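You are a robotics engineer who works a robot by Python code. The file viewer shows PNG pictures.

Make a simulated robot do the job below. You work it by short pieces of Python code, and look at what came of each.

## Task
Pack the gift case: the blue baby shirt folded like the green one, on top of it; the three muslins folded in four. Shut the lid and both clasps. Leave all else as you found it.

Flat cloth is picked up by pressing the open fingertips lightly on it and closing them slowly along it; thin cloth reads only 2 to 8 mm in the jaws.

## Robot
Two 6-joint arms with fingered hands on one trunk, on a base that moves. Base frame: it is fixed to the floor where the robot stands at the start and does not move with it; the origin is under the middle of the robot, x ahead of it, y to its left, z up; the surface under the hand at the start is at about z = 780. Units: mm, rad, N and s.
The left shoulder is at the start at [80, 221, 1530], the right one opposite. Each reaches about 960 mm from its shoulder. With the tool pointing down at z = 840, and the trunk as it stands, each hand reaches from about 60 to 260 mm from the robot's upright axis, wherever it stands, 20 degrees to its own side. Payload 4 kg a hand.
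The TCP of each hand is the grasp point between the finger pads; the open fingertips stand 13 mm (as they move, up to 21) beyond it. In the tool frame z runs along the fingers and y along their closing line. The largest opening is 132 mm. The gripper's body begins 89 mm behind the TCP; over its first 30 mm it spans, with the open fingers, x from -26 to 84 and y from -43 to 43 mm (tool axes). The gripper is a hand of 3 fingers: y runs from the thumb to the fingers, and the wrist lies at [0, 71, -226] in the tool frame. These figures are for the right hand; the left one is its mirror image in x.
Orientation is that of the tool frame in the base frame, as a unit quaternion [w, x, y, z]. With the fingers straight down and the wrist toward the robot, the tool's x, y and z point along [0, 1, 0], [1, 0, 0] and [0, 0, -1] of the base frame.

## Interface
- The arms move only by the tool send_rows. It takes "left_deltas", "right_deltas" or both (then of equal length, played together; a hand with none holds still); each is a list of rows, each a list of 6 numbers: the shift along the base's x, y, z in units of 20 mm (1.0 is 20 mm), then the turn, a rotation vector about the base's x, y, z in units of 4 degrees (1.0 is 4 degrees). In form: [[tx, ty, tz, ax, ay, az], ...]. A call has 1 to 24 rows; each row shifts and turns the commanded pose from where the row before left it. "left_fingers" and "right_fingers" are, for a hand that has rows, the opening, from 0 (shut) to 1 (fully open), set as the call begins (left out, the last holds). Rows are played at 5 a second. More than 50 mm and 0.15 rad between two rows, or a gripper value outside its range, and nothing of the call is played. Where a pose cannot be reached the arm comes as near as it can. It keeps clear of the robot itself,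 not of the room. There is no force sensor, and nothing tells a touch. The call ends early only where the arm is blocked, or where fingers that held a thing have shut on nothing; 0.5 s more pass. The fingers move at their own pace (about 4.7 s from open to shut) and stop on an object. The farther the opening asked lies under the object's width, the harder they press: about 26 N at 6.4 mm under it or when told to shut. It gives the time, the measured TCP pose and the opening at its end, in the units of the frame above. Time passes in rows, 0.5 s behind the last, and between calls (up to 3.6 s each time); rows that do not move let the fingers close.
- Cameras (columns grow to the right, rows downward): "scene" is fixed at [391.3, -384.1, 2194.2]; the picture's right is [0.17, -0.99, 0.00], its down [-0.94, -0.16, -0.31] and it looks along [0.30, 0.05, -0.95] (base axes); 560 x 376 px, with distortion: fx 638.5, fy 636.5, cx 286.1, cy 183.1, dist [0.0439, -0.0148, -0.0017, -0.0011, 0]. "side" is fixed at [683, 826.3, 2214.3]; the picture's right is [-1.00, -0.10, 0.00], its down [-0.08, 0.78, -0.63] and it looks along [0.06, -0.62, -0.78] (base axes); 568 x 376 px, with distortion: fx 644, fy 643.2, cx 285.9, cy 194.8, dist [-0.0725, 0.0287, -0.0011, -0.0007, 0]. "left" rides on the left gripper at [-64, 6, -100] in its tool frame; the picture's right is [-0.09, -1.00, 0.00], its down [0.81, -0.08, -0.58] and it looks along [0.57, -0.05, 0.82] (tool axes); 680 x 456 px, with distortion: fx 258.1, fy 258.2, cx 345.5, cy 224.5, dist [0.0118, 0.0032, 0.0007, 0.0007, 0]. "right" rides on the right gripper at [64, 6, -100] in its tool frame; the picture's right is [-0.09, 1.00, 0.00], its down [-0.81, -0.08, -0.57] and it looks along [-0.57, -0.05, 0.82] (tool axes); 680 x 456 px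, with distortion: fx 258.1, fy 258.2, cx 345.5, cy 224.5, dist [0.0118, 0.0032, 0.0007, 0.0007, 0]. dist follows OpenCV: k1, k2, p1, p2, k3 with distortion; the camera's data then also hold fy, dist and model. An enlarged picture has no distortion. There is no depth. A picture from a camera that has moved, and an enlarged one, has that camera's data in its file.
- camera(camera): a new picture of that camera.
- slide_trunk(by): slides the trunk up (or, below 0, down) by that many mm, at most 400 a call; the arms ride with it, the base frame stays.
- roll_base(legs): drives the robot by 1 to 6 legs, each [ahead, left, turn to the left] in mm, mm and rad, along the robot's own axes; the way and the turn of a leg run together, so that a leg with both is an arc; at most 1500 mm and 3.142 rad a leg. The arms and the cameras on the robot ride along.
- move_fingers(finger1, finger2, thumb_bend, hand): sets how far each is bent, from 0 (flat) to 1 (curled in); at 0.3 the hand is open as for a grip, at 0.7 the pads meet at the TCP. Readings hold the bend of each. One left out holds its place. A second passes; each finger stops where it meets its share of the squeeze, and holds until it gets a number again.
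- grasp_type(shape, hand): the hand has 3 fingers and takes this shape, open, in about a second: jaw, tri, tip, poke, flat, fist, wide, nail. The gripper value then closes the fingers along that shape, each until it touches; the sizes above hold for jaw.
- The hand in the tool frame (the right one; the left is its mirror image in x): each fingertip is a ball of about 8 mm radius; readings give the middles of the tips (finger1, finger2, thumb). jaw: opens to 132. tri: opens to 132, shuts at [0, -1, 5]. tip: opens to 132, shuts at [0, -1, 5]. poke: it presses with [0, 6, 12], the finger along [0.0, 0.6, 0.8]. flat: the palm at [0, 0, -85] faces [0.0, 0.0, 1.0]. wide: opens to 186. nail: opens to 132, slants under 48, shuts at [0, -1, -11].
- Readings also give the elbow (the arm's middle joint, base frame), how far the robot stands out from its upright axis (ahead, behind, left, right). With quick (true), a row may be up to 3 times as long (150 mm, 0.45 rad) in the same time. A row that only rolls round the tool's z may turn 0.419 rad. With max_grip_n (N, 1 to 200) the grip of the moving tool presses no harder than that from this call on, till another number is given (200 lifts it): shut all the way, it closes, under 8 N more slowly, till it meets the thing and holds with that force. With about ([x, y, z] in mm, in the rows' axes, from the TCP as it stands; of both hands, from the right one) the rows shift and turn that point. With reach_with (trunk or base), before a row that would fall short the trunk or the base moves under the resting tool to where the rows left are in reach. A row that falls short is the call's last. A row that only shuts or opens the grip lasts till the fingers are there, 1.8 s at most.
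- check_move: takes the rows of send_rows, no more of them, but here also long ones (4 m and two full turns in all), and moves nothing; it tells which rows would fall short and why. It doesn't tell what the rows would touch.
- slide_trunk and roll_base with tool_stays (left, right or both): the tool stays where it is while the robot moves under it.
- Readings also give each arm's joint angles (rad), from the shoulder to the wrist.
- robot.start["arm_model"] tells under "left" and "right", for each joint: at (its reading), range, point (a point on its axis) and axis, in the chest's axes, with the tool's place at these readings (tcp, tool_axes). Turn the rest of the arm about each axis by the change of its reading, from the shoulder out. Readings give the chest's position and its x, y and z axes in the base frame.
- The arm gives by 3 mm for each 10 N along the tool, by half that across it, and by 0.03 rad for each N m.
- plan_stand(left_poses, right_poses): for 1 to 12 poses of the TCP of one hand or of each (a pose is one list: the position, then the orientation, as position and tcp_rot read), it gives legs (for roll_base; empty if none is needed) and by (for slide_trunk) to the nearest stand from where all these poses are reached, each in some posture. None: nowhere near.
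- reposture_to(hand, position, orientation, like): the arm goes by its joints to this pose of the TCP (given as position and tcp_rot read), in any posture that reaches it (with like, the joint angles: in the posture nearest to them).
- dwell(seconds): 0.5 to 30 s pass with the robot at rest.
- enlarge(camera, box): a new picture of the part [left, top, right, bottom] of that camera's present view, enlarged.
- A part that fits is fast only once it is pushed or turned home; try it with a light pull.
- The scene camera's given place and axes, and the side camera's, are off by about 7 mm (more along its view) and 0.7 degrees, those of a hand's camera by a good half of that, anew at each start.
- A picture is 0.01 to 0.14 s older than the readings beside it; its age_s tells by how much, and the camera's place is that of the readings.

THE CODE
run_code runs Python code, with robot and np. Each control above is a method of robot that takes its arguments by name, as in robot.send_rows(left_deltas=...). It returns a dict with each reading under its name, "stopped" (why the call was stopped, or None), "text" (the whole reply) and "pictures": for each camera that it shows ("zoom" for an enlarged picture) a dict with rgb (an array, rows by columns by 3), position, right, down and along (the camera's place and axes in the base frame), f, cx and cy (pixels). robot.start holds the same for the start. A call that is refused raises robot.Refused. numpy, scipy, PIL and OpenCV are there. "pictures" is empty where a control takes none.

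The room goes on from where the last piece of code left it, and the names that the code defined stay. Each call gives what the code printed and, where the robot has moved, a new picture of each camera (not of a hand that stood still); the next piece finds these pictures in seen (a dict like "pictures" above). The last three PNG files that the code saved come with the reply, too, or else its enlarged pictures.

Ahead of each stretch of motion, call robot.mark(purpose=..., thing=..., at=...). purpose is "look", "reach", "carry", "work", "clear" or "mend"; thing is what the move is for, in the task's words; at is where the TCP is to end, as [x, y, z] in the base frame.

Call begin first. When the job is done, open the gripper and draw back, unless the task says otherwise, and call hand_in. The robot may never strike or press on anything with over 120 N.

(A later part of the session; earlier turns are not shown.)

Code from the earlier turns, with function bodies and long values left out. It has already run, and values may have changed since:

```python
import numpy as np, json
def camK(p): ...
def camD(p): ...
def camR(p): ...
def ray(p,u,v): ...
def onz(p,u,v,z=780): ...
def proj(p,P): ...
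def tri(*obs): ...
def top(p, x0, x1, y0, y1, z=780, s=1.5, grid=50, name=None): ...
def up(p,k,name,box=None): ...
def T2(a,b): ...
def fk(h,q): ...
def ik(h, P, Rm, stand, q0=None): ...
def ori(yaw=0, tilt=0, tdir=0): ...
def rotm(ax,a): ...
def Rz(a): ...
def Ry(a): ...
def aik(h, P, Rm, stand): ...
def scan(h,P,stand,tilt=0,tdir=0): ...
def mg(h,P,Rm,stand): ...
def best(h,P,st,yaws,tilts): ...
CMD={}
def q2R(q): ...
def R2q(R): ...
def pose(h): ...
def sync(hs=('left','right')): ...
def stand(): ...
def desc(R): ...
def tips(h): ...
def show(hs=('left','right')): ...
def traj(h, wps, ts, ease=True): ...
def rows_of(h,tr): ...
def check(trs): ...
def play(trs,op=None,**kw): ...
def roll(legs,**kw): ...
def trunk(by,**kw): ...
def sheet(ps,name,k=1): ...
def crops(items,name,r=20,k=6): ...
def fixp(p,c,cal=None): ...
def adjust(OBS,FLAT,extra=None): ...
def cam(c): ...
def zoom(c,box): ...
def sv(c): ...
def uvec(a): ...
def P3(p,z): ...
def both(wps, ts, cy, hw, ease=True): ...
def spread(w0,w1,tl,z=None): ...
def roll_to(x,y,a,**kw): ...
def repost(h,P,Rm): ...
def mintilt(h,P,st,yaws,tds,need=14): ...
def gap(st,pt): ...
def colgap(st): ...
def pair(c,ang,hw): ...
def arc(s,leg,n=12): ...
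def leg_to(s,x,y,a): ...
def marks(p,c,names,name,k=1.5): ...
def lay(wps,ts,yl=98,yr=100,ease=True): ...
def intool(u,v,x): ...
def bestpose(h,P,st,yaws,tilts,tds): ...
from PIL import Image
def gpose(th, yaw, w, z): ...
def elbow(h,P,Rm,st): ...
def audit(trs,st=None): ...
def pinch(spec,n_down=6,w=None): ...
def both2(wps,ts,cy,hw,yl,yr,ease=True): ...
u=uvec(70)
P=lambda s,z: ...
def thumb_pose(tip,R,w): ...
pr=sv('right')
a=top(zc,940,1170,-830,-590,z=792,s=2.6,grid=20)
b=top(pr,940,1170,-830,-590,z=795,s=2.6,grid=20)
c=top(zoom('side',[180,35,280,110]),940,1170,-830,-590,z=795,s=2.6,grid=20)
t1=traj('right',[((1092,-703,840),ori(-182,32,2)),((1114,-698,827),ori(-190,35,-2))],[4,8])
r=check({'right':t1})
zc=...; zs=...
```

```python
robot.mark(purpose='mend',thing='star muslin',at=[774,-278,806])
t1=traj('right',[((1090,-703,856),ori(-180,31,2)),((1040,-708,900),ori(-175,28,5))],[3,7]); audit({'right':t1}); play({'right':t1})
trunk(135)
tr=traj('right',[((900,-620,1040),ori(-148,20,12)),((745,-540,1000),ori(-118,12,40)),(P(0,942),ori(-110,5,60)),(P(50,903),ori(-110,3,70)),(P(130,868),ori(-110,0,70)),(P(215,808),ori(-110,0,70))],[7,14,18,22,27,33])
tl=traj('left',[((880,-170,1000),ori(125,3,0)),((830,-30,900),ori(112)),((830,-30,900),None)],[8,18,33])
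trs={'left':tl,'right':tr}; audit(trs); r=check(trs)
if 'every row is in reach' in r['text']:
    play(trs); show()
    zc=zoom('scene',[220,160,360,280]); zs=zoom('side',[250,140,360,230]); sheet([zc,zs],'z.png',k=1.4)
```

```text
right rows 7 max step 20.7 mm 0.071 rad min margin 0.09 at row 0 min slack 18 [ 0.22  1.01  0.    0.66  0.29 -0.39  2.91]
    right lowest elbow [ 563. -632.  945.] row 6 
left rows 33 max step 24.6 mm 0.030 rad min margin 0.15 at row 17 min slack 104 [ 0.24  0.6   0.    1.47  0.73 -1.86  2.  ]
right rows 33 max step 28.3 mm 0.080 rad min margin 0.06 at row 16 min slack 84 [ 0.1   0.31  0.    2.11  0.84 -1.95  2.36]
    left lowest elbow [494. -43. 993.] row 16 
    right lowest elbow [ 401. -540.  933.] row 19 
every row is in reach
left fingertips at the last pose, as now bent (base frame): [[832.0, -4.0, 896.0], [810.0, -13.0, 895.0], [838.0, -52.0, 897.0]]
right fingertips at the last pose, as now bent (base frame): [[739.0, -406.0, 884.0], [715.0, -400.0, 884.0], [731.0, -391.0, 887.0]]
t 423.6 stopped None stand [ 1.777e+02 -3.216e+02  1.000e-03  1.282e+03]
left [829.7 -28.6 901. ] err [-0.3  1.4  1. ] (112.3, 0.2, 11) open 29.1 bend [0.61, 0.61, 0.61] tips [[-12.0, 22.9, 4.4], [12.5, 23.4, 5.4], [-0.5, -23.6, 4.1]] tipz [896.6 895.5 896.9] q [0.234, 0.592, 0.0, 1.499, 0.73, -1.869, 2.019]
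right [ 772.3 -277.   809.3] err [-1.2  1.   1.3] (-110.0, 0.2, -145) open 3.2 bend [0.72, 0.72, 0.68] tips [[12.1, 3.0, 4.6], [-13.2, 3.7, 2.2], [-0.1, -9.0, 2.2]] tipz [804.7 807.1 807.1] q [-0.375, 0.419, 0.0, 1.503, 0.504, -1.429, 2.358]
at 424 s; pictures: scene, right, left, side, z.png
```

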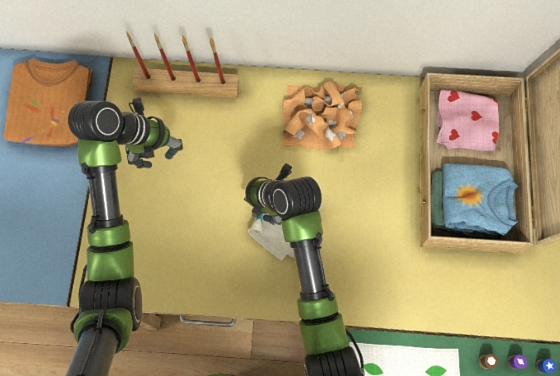

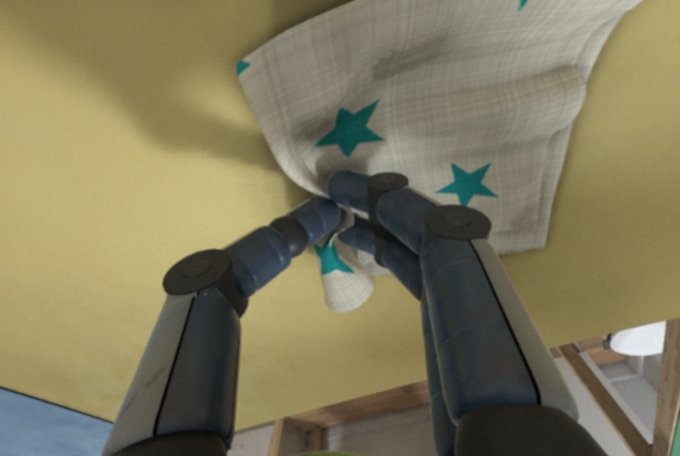

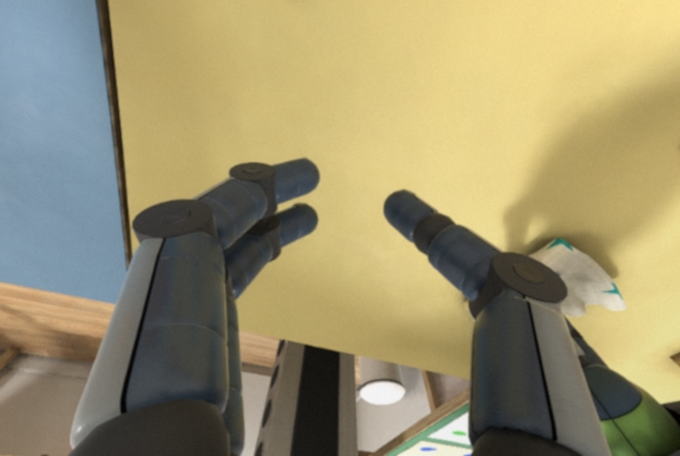

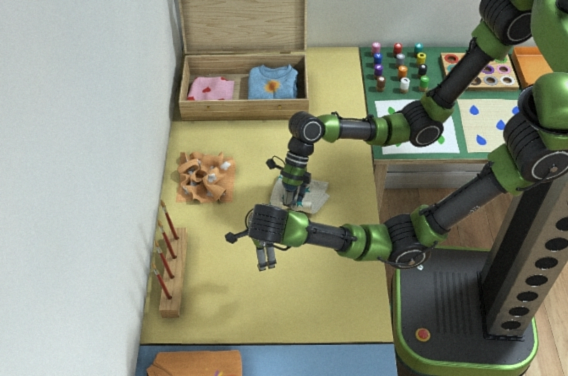

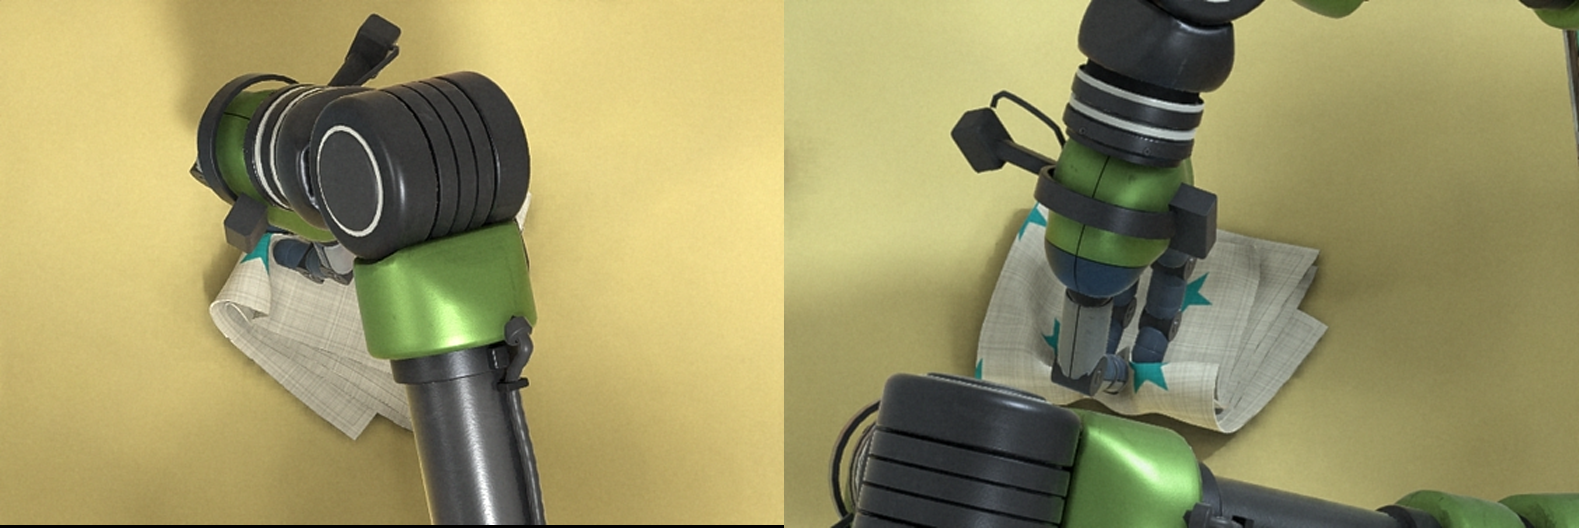

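```python
c=CMD['right'][0].copy()
tr=traj('right',[(c+u*8+[0,0,-3],None),(c+u*26+[0,0,-1],None),(c+u*26+[0,0,45],None),((815,-395,890),ori(-108,0,0))],[3,7,11,17],ease=False)
audit({'right':tr}); play({'right':tr},op={'right':40}); show(['right'])
zc=zoom('scene',[230,170,360,280]); zs=zoom('side',[260,150,360,230]); pr=cam('right')
a=top(zc,650,890,-440,-200,z=784,s=2.6,grid=20); b=top(zs,650,890,-440,-200,z=784,s=2.6,grid=20); c_=top(pr,650,890,-440,-200,z=784,s=2.6,grid=20); Image.fromarray(np.concatenate([a,b,c_],1)).save('t.png')
sheet([zc,zs],'z.png',k=1.5)
```

```text
right rows 17 max step 37.8 mm 0.006 rad min margin 0.31 at row 16 min slack 120 [-0.15  0.53  0.    1.55  0.62 -1.7   2.24]
    right lowest elbow [ 439. -469.  959.] row 0 
t 427.5 stopped None stand [ 1.7770e+02 -3.2160e+02  1.0000e-03  1.2819e+03]
right [ 814.2 -394.6  891.3] err [-0.8  0.4  1.3] (-108.2, 0.3, 107) open 40.0 bend [0.58, 0.58, 0.58] tips [[11.8, 28.2, 5.0], [-12.2, 28.8, 5.1], [0.2, -29.4, 4.1]] tipz [886.2 886.1 887.3] q [-0.134, 0.522, 0.0, 1.588, 0.627, -1.716, 2.25]
at 428 s; pictures: scene, right, side, t.png, z.png
```

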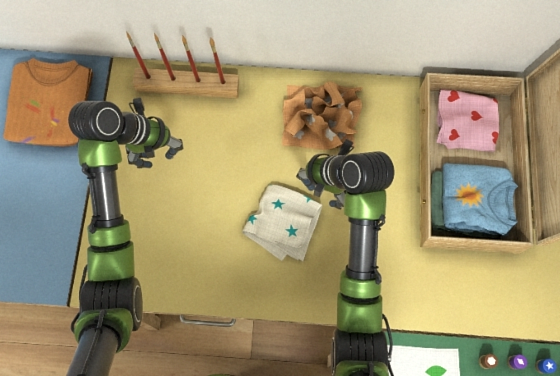

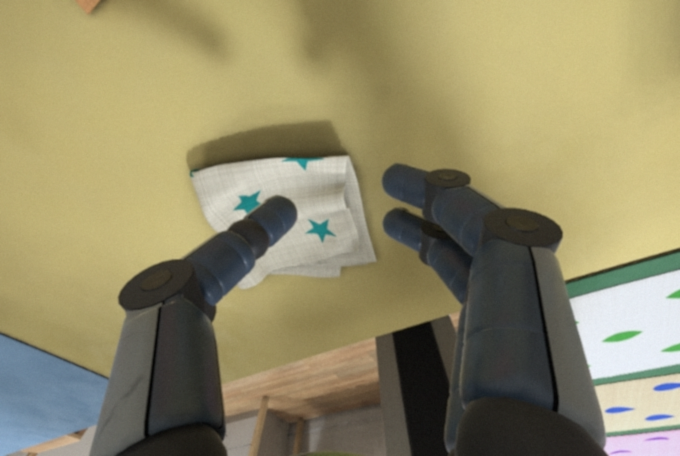

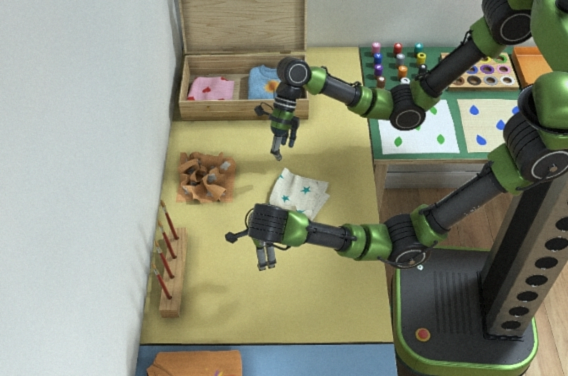

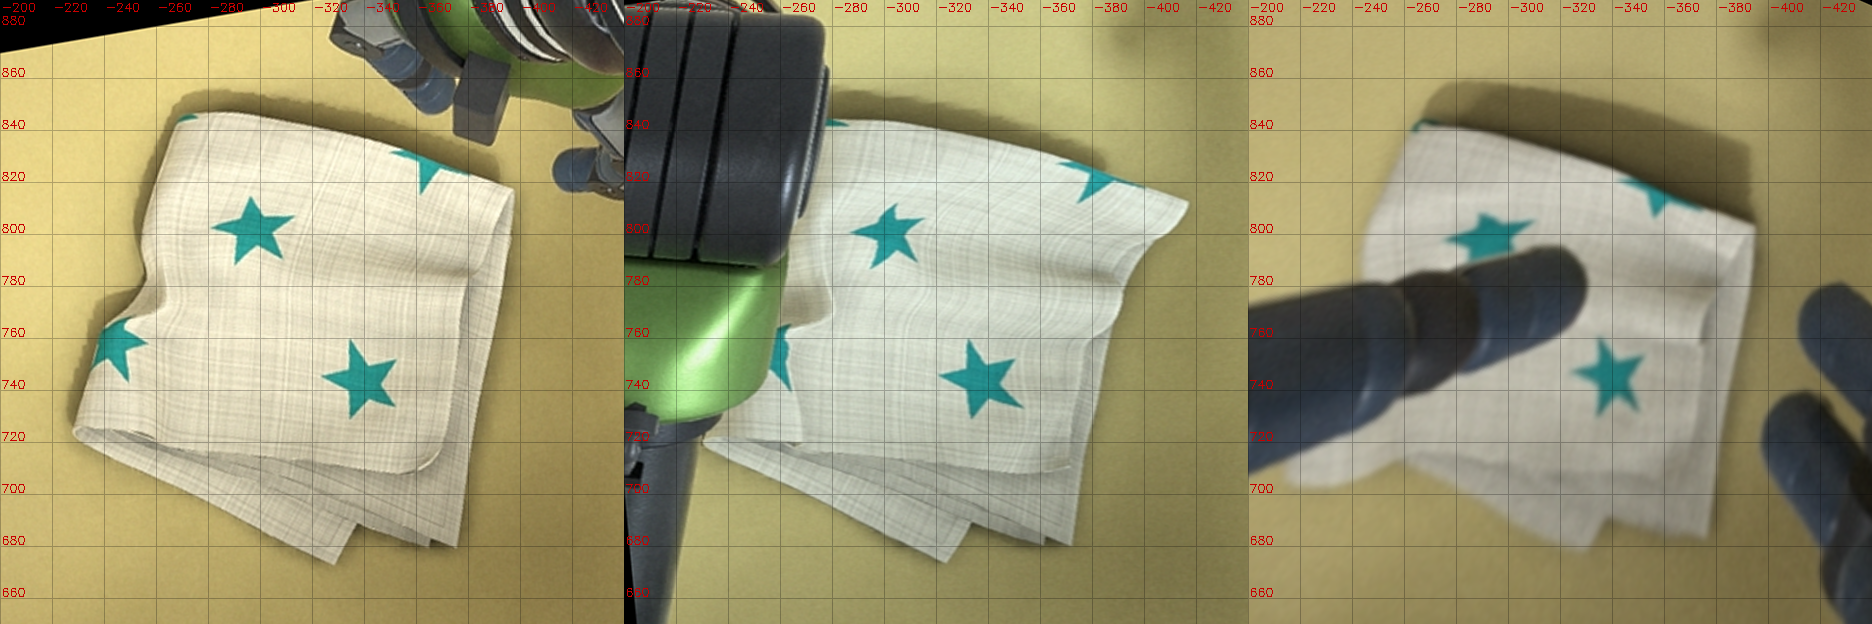

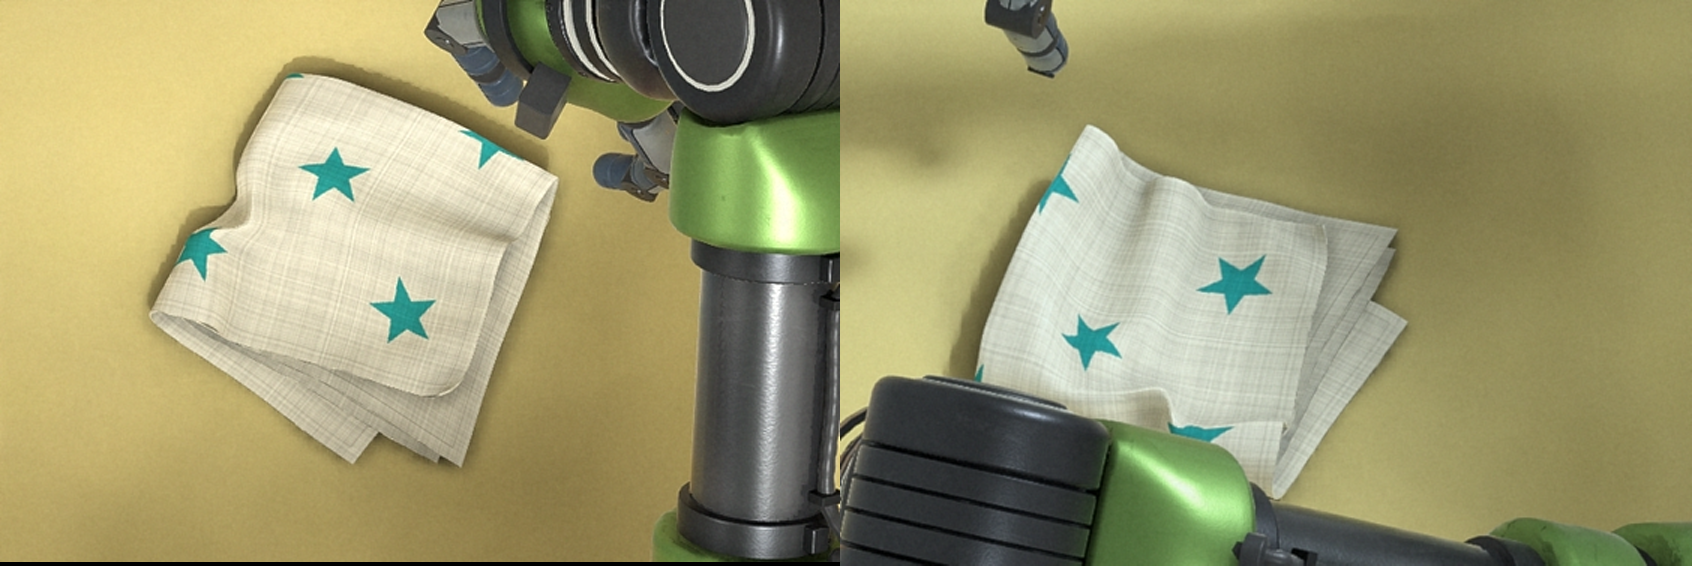

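```python
pr=cam('right')
print(tri((pr,348,156),(zs,248/1.5,125/1.5),(zc,558/1.5,178/1.5)))
print('kink',tri((pr,191,174),(zc,292/1.5,75/1.5)))
print('star on tube',tri((pr,303,167),(zc,483/1.5,168/1.5)))
print('ridge end',tri((pr,343,197),(zc,505/1.5,240/1.5),(zs,(1185-840)/1.5,182/1.5)))
z5=zoom('right',[280,130,400,210]); z6=zoom('scene',[300,190,335,225]); sheet([z5,z6],'z.png',k=1.3)
```

```text
(array([ 810.1, -397.5,  805.7]), [0.1, 0.2, 0.2])
kink (array([ 842.4, -271.5,  792.1]), [0.3, 0.3])
star on tube (array([ 812.6, -362.2,  797.9]), [2.0, 2.0])
ridge end (array([ 774.7, -378.2,  797.8]), [1.5, 5.5, 6.7])
at 428 s; pictures: z.png
```

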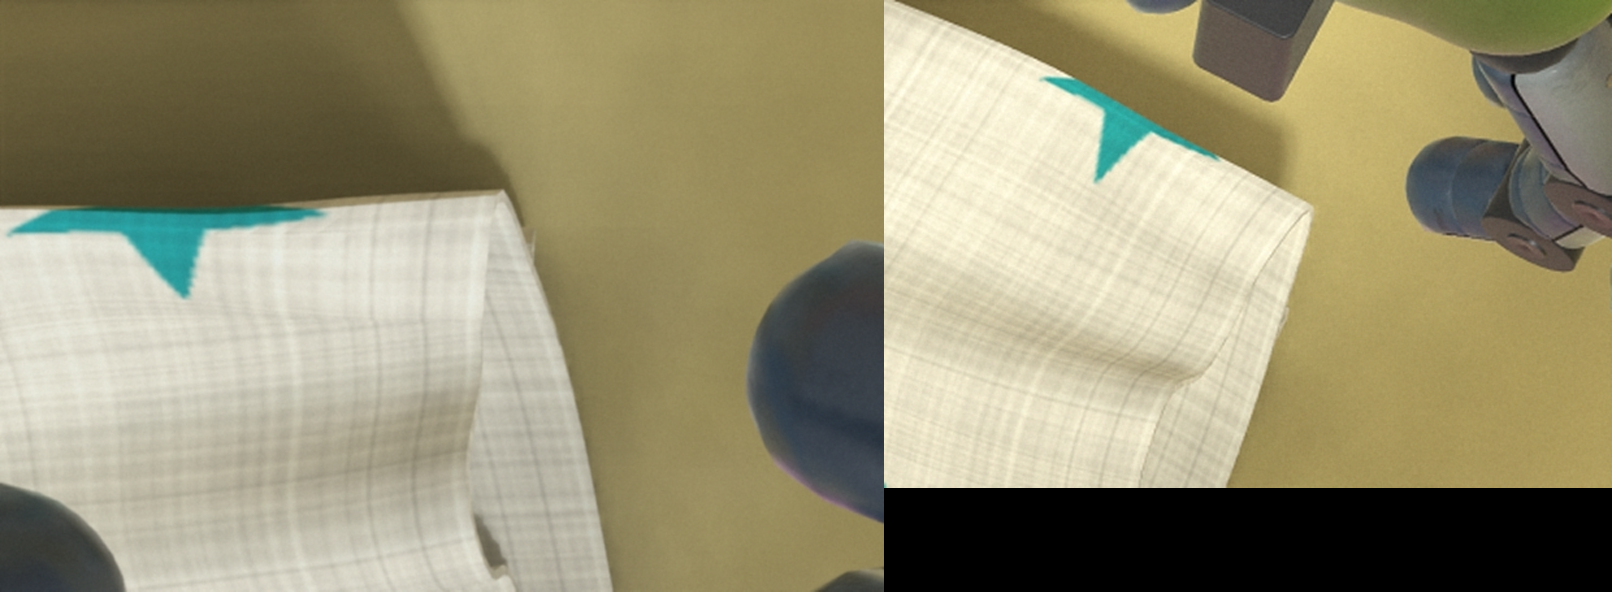

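```python
g=np.array([807,-373,800.8]); Rg=ori(140)
trs={'right':traj('right',[((790,-500,890),ori(-125)),((775,-525,880),ori(-135))],[7,14]),
     'left':traj('left',[((825,-150,890),ori(124)),((810,-340,860),ori(138)),(g+[0,0,40],Rg)],[5,11,14])}
audit(trs); r=check(trs)
if 'every row is in reach' in r['text']:
    robot.mark(purpose='mend',thing='star muslin',at=[float(v) for v in g])
    play(trs,op={'right':30})
    pinch({'left':(g,Rg,np.zeros(3))},n_down=5,w=None)
    play({'left':traj('left',[(g+[4,14,45],None)],[5])}); show(['left'])
    zl=zoom('left',[180,60,520,320]); zr=zoom('right',[0,100,340,330]); zc=zoom('scene',[230,170,360,280]); sheet([zl,zr,zc],'z.png')
```

```text
right rows 14 max step 21.7 mm 0.046 rad min margin 0.29 at row 3 min slack 161 [-0.03  0.46  0.    1.68  0.61 -1.72  2.3 ]
left rows 14 max step 40.6 mm 0.045 rad min margin 0.12 at row 13 min slack 136 [-0.43  0.5   0.    1.46  0.18 -1.28  2.88]
    right lowest elbow [ 423. -554.  943.] row 13 
    left lowest elbow [ 461. -141.  967.] row 7 
every row is in reach
left fingertips at the last pose, as now bent (base frame): [[796.0, -349.0, 837.0], [781.0, -367.0, 836.0], [825.0, -388.0, 838.0]]
right fingertips at the last pose, as now bent (base frame): [[763.0, -553.0, 876.0], [746.0, -536.0, 876.0], [794.0, -504.0, 877.0]]
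left rows 5 max step 15.1 mm 0.000 rad min margin 0.12 at row 0 min slack 120 [-0.43  0.49  0.    1.44  0.18 -1.25  2.88]
    left lowest elbow [ 445. -186.  966.] row 4 
t 433.1 stopped None stand [ 1.7770e+02 -3.2160e+02  1.0000e-03  1.2819e+03]
left [ 805.9 -372.5  802. ] err [-1.1  0.5  1.2] (140.1, 0.3, -92) open 29.1 bend [0.61, 0.61, 0.61] tips [[-12.0, 22.9, 4.4], [12.5, 23.4, 5.4], [-0.5, -23.6, 4.1]] tipz [797.5 796.6 798. ] q [-0.443, 0.469, 0.0, 1.401, 0.18, -1.19, 2.876]
t 436.4 stopped None stand [ 1.7770e+02 -3.2160e+02  1.0000e-03  1.2819e+03]
left [ 805.8 -372.5  802.3] err [-1.2  0.5  1.5] (140.1, 0.3, -92) open 0.0 bend [0.71, 0.7, 0.7] tips [[-12.1, 6.0, 6.1], [12.0, 7.9, 5.5], [0.0, -11.1, 5.3]] tipz [796.1 796.8 797. ] q [-0.443, 0.469, 0.0, 1.401, 0.18, -1.19, 2.876]
t 438.0 stopped None stand [ 1.7770e+02 -3.2160e+02  1.0000e-03  1.2819e+03]
left [ 810.5 -358.   846.8] err [-0.5  1.   1. ] (140.1, 0.3, -92) open 0.0 bend [0.71, 0.7, 0.7] tips [[-12.1, 6.0, 6.1], [12.0, 7.9, 5.5], [0.0, -11.1, 5.3]] tipz [840.6 841.3 841.5] q [-0.415, 0.494, 0.0, 1.494, 0.192, -1.311, 2.871]
at 438 s; pictures: scene, right, left, side, z.png
```

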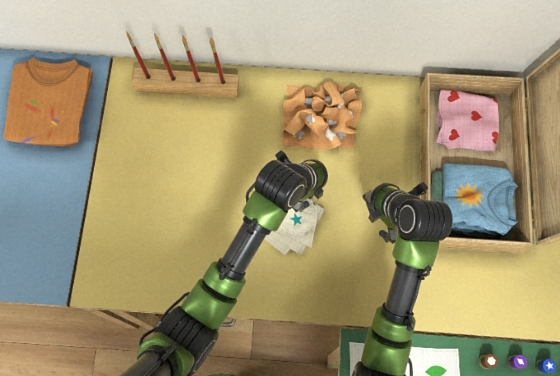

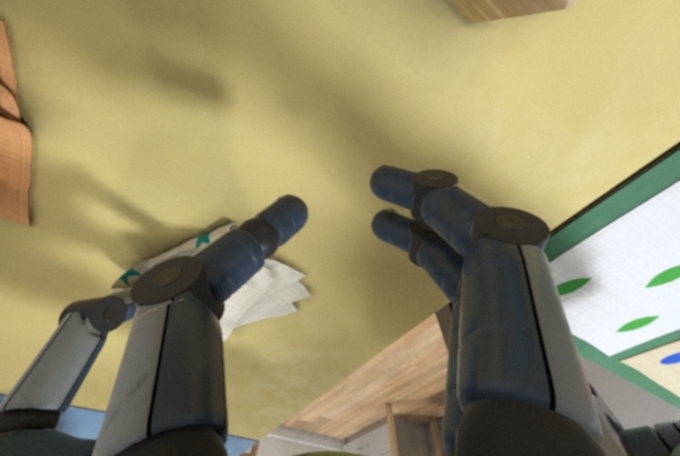

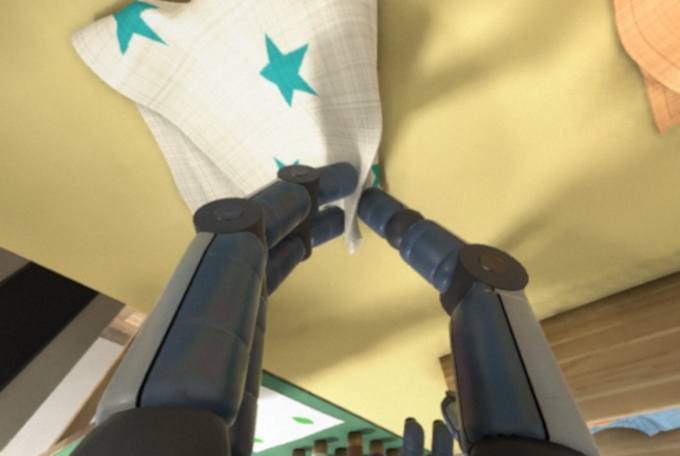

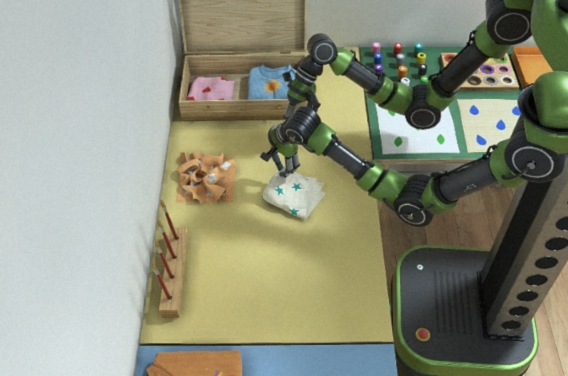

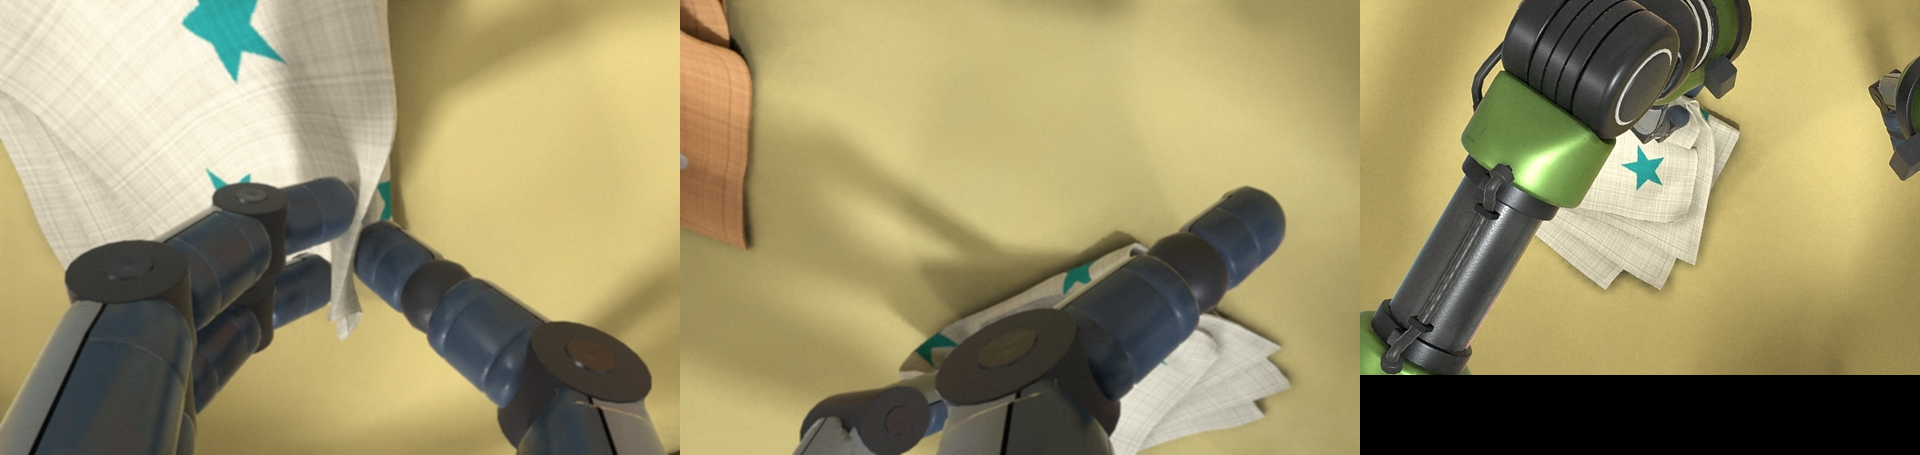

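```python
S=stand()
for p,yw in (((830,-270,915),90),((820,-170,880),60),((810,-120,830),45),((780,-130,830),45),((700,-200,960),45),((770,-200,802),45)): print('L',p,yw,mg('left',np.array(p,float),ori(yw),S),elbow('left',np.array(p,float),ori(yw),S).round(0))
for p,yw in (((790,-385,793),-35),((700,-440,960),-45),((770,-440,802),-45)): print('R',p,yw,mg('right',np.array(p,float),ori(yw),S),elbow('right',np.array(p,float),ori(yw),S).round(0))
for tl in (10,20): print(tl,mg('left',np.array([700,-200,960.]),ori(45,tl),S),mg('right',np.array([700,-440,960.]),ori(-45,tl),S),mg('left',np.array([830,-270,915.]),ori(90,tl),S))
```

```text
L (830, -270, 915) 90  0.17/ 124 [ 516. -145. 1011.]
L (820, -170, 880) 60 -0.17/  99 [ 524. -104. 1014.]
L (810, -120, 830) 45 -0.27/  78 [ 519.  -87. 1010.]
L (780, -130, 830) 45 -0.31/ 106 [493. -92. 987.]
L (700, -200, 960) 45 -0.53/ 218 [ 478. -123.  977.]
L (770, -200, 802) 45 -0.20/ 102 [ 481. -120.  978.]
R (790, -385, 793) -35 -0.15/  65 [ 511. -492. 1006.]
R (700, -440, 960) -45 -0.53/ 218 [ 478. -519.  977.]
R (770, -440, 802) -45 -0.19/ 103 [ 481. -521.  978.]
10 -0.48/ 258 -0.48/ 258  0.24/ 160
20 -0.41/ 296 -0.41/ 297  0.35/ 193
at 438 s; pictures: none, as the robot has not moved
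```

```python
tl=traj('left',[((826,-305,902),ori(122,5,0)),((838,-225,908),ori(103,10,0)),((838,-150,868),ori(95,10,0)),((835,-115,840),ori(95,10,0))],[4,9,14,17])
audit({'left':tl}); r=check({'left':tl})
if 'every row is in reach' in r['text']:
    robot.mark(purpose='mend',thing='star muslin',at=[835,-115,840])
    play({'left':tl}); show(['left'])
    zc=zoom('scene',[170,150,370,285]); zs=zoom('side',[240,140,370,270]); pr=cam('right')
    a=top(zc,640,900,-440,-80,z=784,s=2.2,grid=20); b=top(zs,640,900,-440,-80,z=784,s=2.2,grid=20); Image.fromarray(np.concatenate([a,b],1)).save('t.png')
```

```text
left rows 17 max step 24.5 mm 0.087 rad min margin 0.19 at row 0 min slack 143 [-0.39  0.5   0.    1.5   0.23 -1.33  2.81]
    left lowest elbow [461. -79. 965.] row 16 
every row is in reach
left fingertips at the last pose, as now bent (base frame): [[847.0, -108.0, 837.0], [823.0, -108.0, 833.0], [836.0, -126.0, 836.0]]
t 442.5 stopped None stand [ 1.7770e+02 -3.2160e+02  1.0000e-03  1.2819e+03]
left [ 834.5 -114.8  841.3] err [-0.5  0.2  1.3] (95.4, 10.2, -1) open 0.0 bend [0.71, 0.7, 0.7] tips [[-11.8, 5.5, 5.4], [12.0, 7.9, 5.5], [0.0, -9.6, 5.5]] tipz [838.  833.6 836.1] q [0.093, 0.459, 0.0, 1.522, 0.731, -1.744, 1.721]
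at 443 s; pictures: scene, left, side, t.png
```

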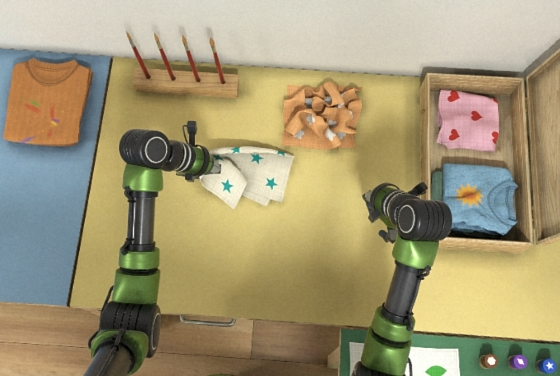

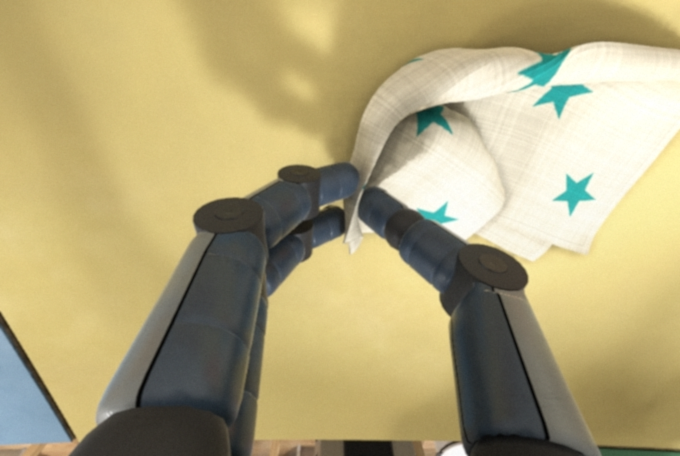

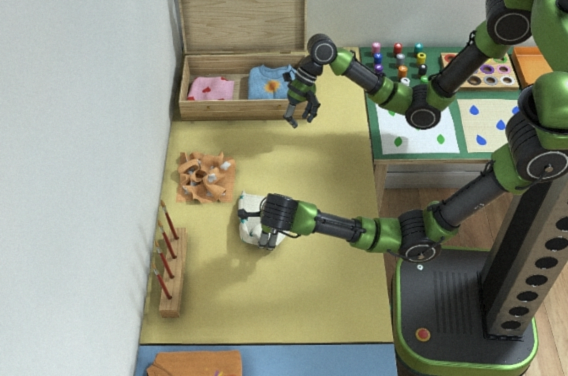

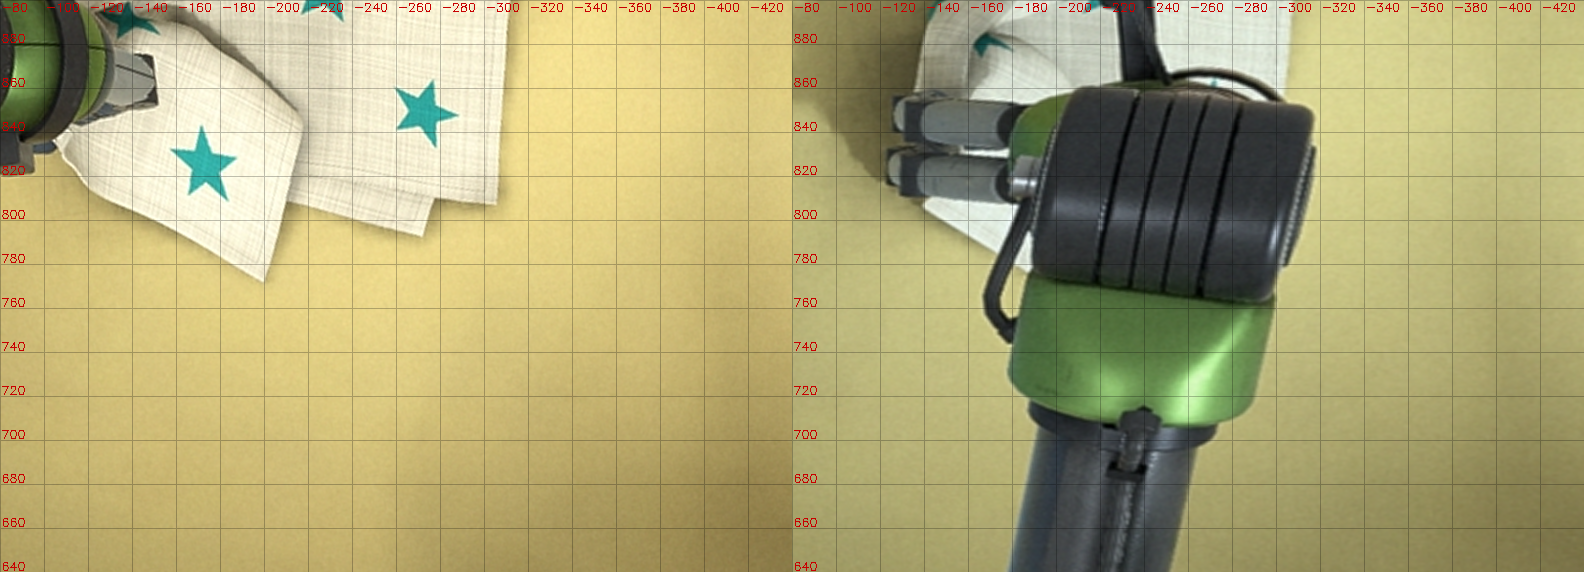

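```python
zc=zoom('scene',[180,120,330,225]); pl=sv('left')
a=top(zc,760,1000,-380,-80,z=786,s=2.6,grid=20); b=top(pl,760,1000,-380,-80,z=786,s=2.6,grid=20); Image.fromarray(np.concatenate([a,b],1)).save('t.png')
S=stand()
for x in (920,880,850):
    print(x,[(yw,tl,mg('right',np.array([x,-295,793.]),ori(yw,tl,20),S)) for yw in (-95,-110) for tl in (0,8)])
```

```text
920 [(-95, 0, '-1.00/  -7'), (-95, 8, ' 0.64/  20'), (-110, 0, ' 0.48/   8'), (-110, 8, ' 0.79/  34')]
880 [(-95, 0, ' 0.66/  29'), (-95, 8, ' 0.70/  55'), (-110, 0, ' 0.77/  44'), (-110, 8, ' 0.83/  69')]
850 [(-95, 0, ' 0.59/  56'), (-95, 8, ' 0.65/  81'), (-110, 0, ' 0.71/  70'), (-110, 8, ' 0.79/  95')]
at 443 s; pictures: t.png
```

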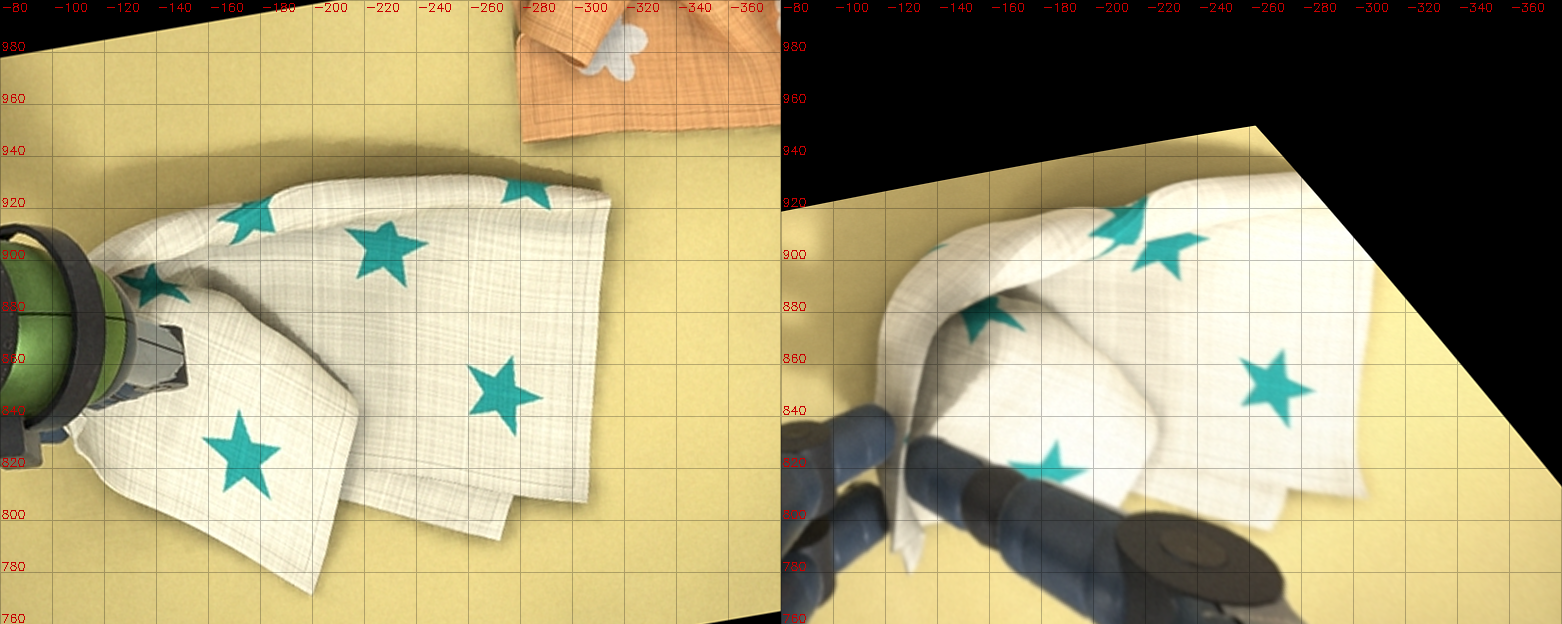

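```python
Rr=ori(-143,4,20); gr=np.array([917,-299,800.])
tr=traj('right',[((860,-390,880),ori(-138,2,20)),(gr+[0,0,55],Rr)],[6,12]); audit({'right':tr}); r=check({'right':tr})
if 'every row is in reach' in r['text']:
    robot.mark(purpose='reach',thing='star muslin',at=[float(v) for v in gr])
    play({'right':tr}); show(['right'])
    pr=cam('right'); zr=zoom('right',[180,40,480,260]); sheet([zr],'z.png',k=1.5)
    top(pr,820,1000,-380,-200,z=795,s=3,grid=20,name='t.png')
```

```text
right rows 12 max step 32.3 mm 0.017 rad min margin 0.22 at row 11 min slack 69 [-0.32  0.72  0.    1.09  0.24 -1.08  2.78]
    right lowest elbow [ 429. -549.  946.] row 0 
every row is in reach
right fingertips at the last pose, as now bent (base frame): [[905.0, -322.0, 850.0], [891.0, -302.0, 849.0], [935.0, -284.0, 854.0]]
t 445.5 stopped None stand [ 1.7770e+02 -3.2160e+02  1.0000e-03  1.2819e+03]
right [ 915.6 -297.4  856.1] err [-1.4  1.6  1.1] (-142.9, 3.9, 21) open 30.7 bend [0.61, 0.61, 0.61] tips [[12.5, 22.5, 4.4], [-11.7, 21.5, 6.1], [-0.3, -24.2, 4.5]] tipz [850.5 848.4 853.2] q [-0.314, 0.703, 0.0, 1.147, 0.234, -1.117, 2.786]
at 446 s; pictures: scene, right, side, z.png, t.png
```

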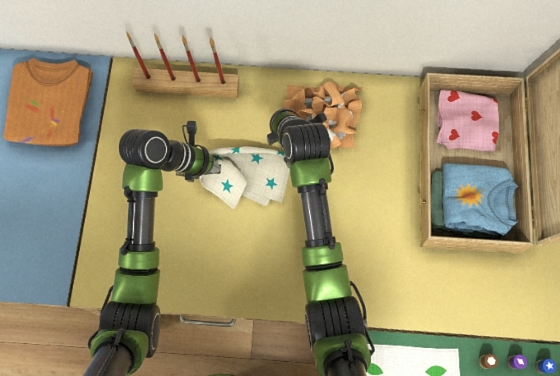

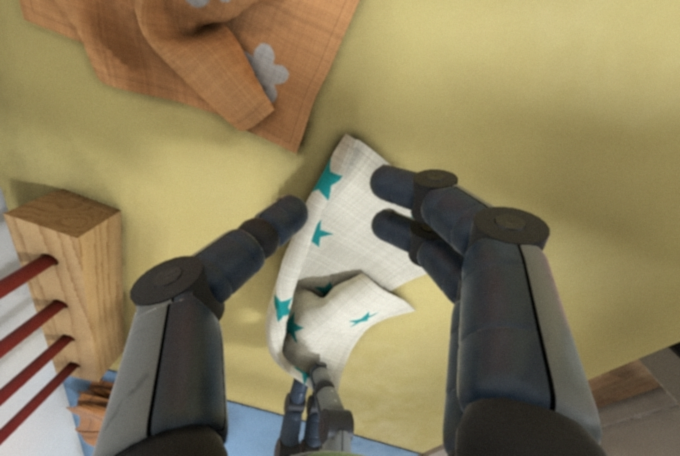

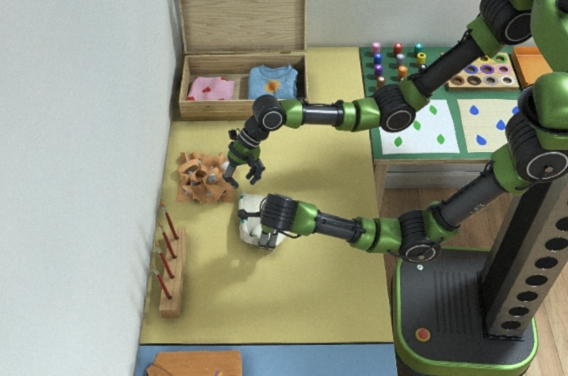

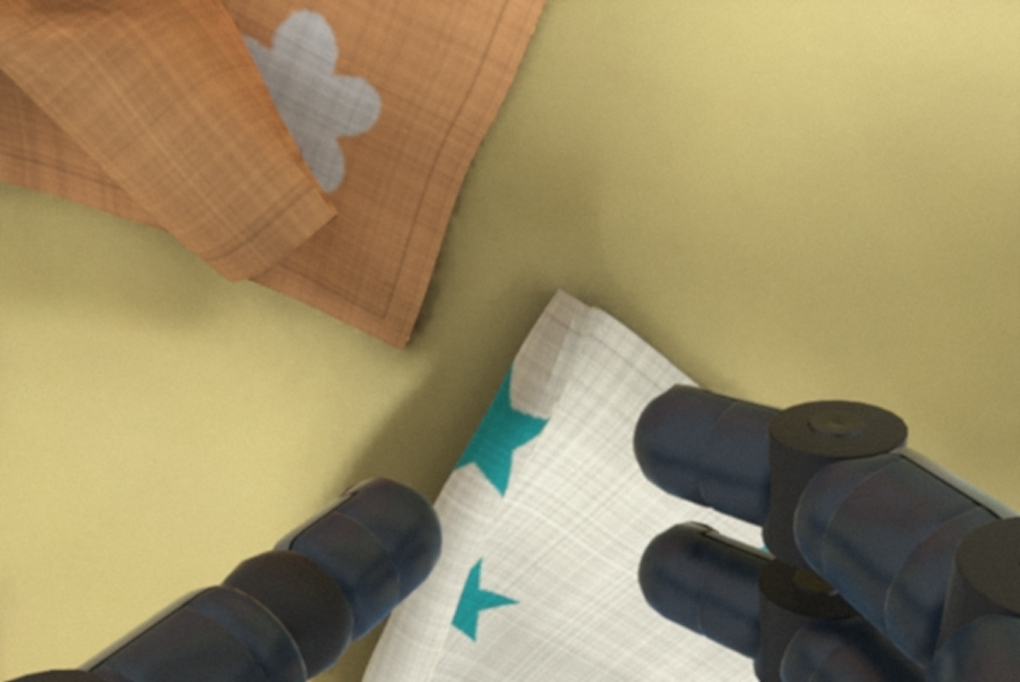

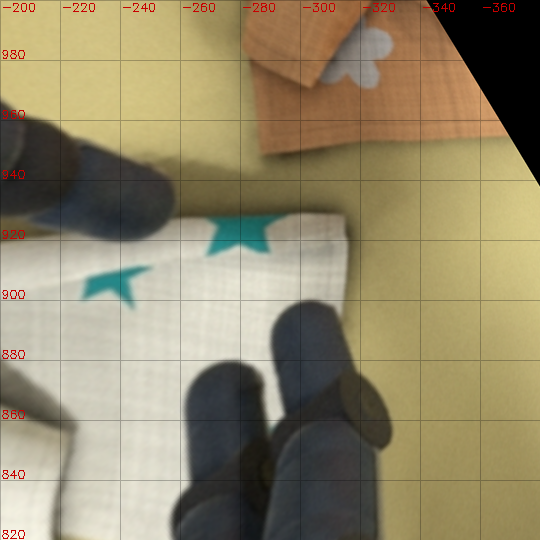

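```python
gr=np.array([921,-298.5,795.5])
pinch({'right':(gr,Rr,np.zeros(3))},n_down=5,w={'right':34})
trs={'right':traj('right',[(gr+[-10,-6,45],None)],[4]),'left':traj('left',[(CMD['left'][0]+[0,0,12],None)],[4])}; play(trs); show()
zr=zoom('right',[180,100,480,380]); zc=zoom('scene',[180,120,330,225]); sheet([zr,zc],'z.png',k=1.2)
```

```text
right rows 5 max step 26.1 mm 0.000 rad min margin 0.24 at row 0 min slack 44 [-0.32  0.72  0.    1.04  0.24 -1.03  2.76]
    right lowest elbow [ 522. -455. 1027.] row 0 
t 446.9 stopped None stand [ 1.777e+02 -3.216e+02  1.000e-03  1.282e+03]
right [ 920.1 -296.4  797.4] err [-0.9  2.1  1.9] (-142.9, 3.9, 21) open 35.2 bend [0.6, 0.6, 0.6] tips [[11.5, 24.8, 5.5], [-11.8, 25.6, 5.0], [0.0, -25.6, 3.8]] tipz [790.5 790.5 795.3] q [-0.312, 0.705, 0.0, 0.972, 0.26, -0.951, 2.735]
t 451.1 stopped None stand [ 1.7770e+02 -3.2160e+02  1.0000e-03  1.2819e+03]
right [ 920.2 -296.3  797.3] err [-0.8  2.2  1.8] (-142.9, 3.9, 21) open 0.0 bend [0.7, 0.7, 0.7] tips [[12.7, 6.2, 5.1], [-11.3, 8.0, 6.1], [-0.5, -10.8, 5.0]] tipz [792.  790.5 793. ] q [-0.312, 0.705, 0.0, 0.972, 0.26, -0.951, 2.735]
t 453.0 stopped None stand [ 1.7770e+02 -3.2160e+02  1.0000e-03  1.2819e+03]
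left [ 834.6 -114.2  853.2] err [-0.4  0.8  1.2] (95.4, 10.2, -1) open 0.0 bend [0.71, 0.7, 0.7] tips [[-11.8, 5.5, 5.4], [12.0, 7.9, 5.5], [0.0, -9.6, 5.5]] tipz [849.9 845.5 848. ] q [0.094, 0.468, 0.0, 1.545, 0.737, -1.768, 1.742]
right [ 909.8 -303.3  841. ] err [-1.2  1.2  0.5] (-142.9, 3.9, 21) open 0.0 bend [0.7, 0.7, 0.7] tips [[12.7, 6.2, 5.1], [-11.3, 8.0, 6.1], [-0.5, -10.8, 5.0]] tipz [835.7 834.2 836.7] q [-0.307, 0.672, 0.0, 1.159, 0.241, -1.1, 2.773]
at 453 s; pictures: scene, right, left, side, z.png
```

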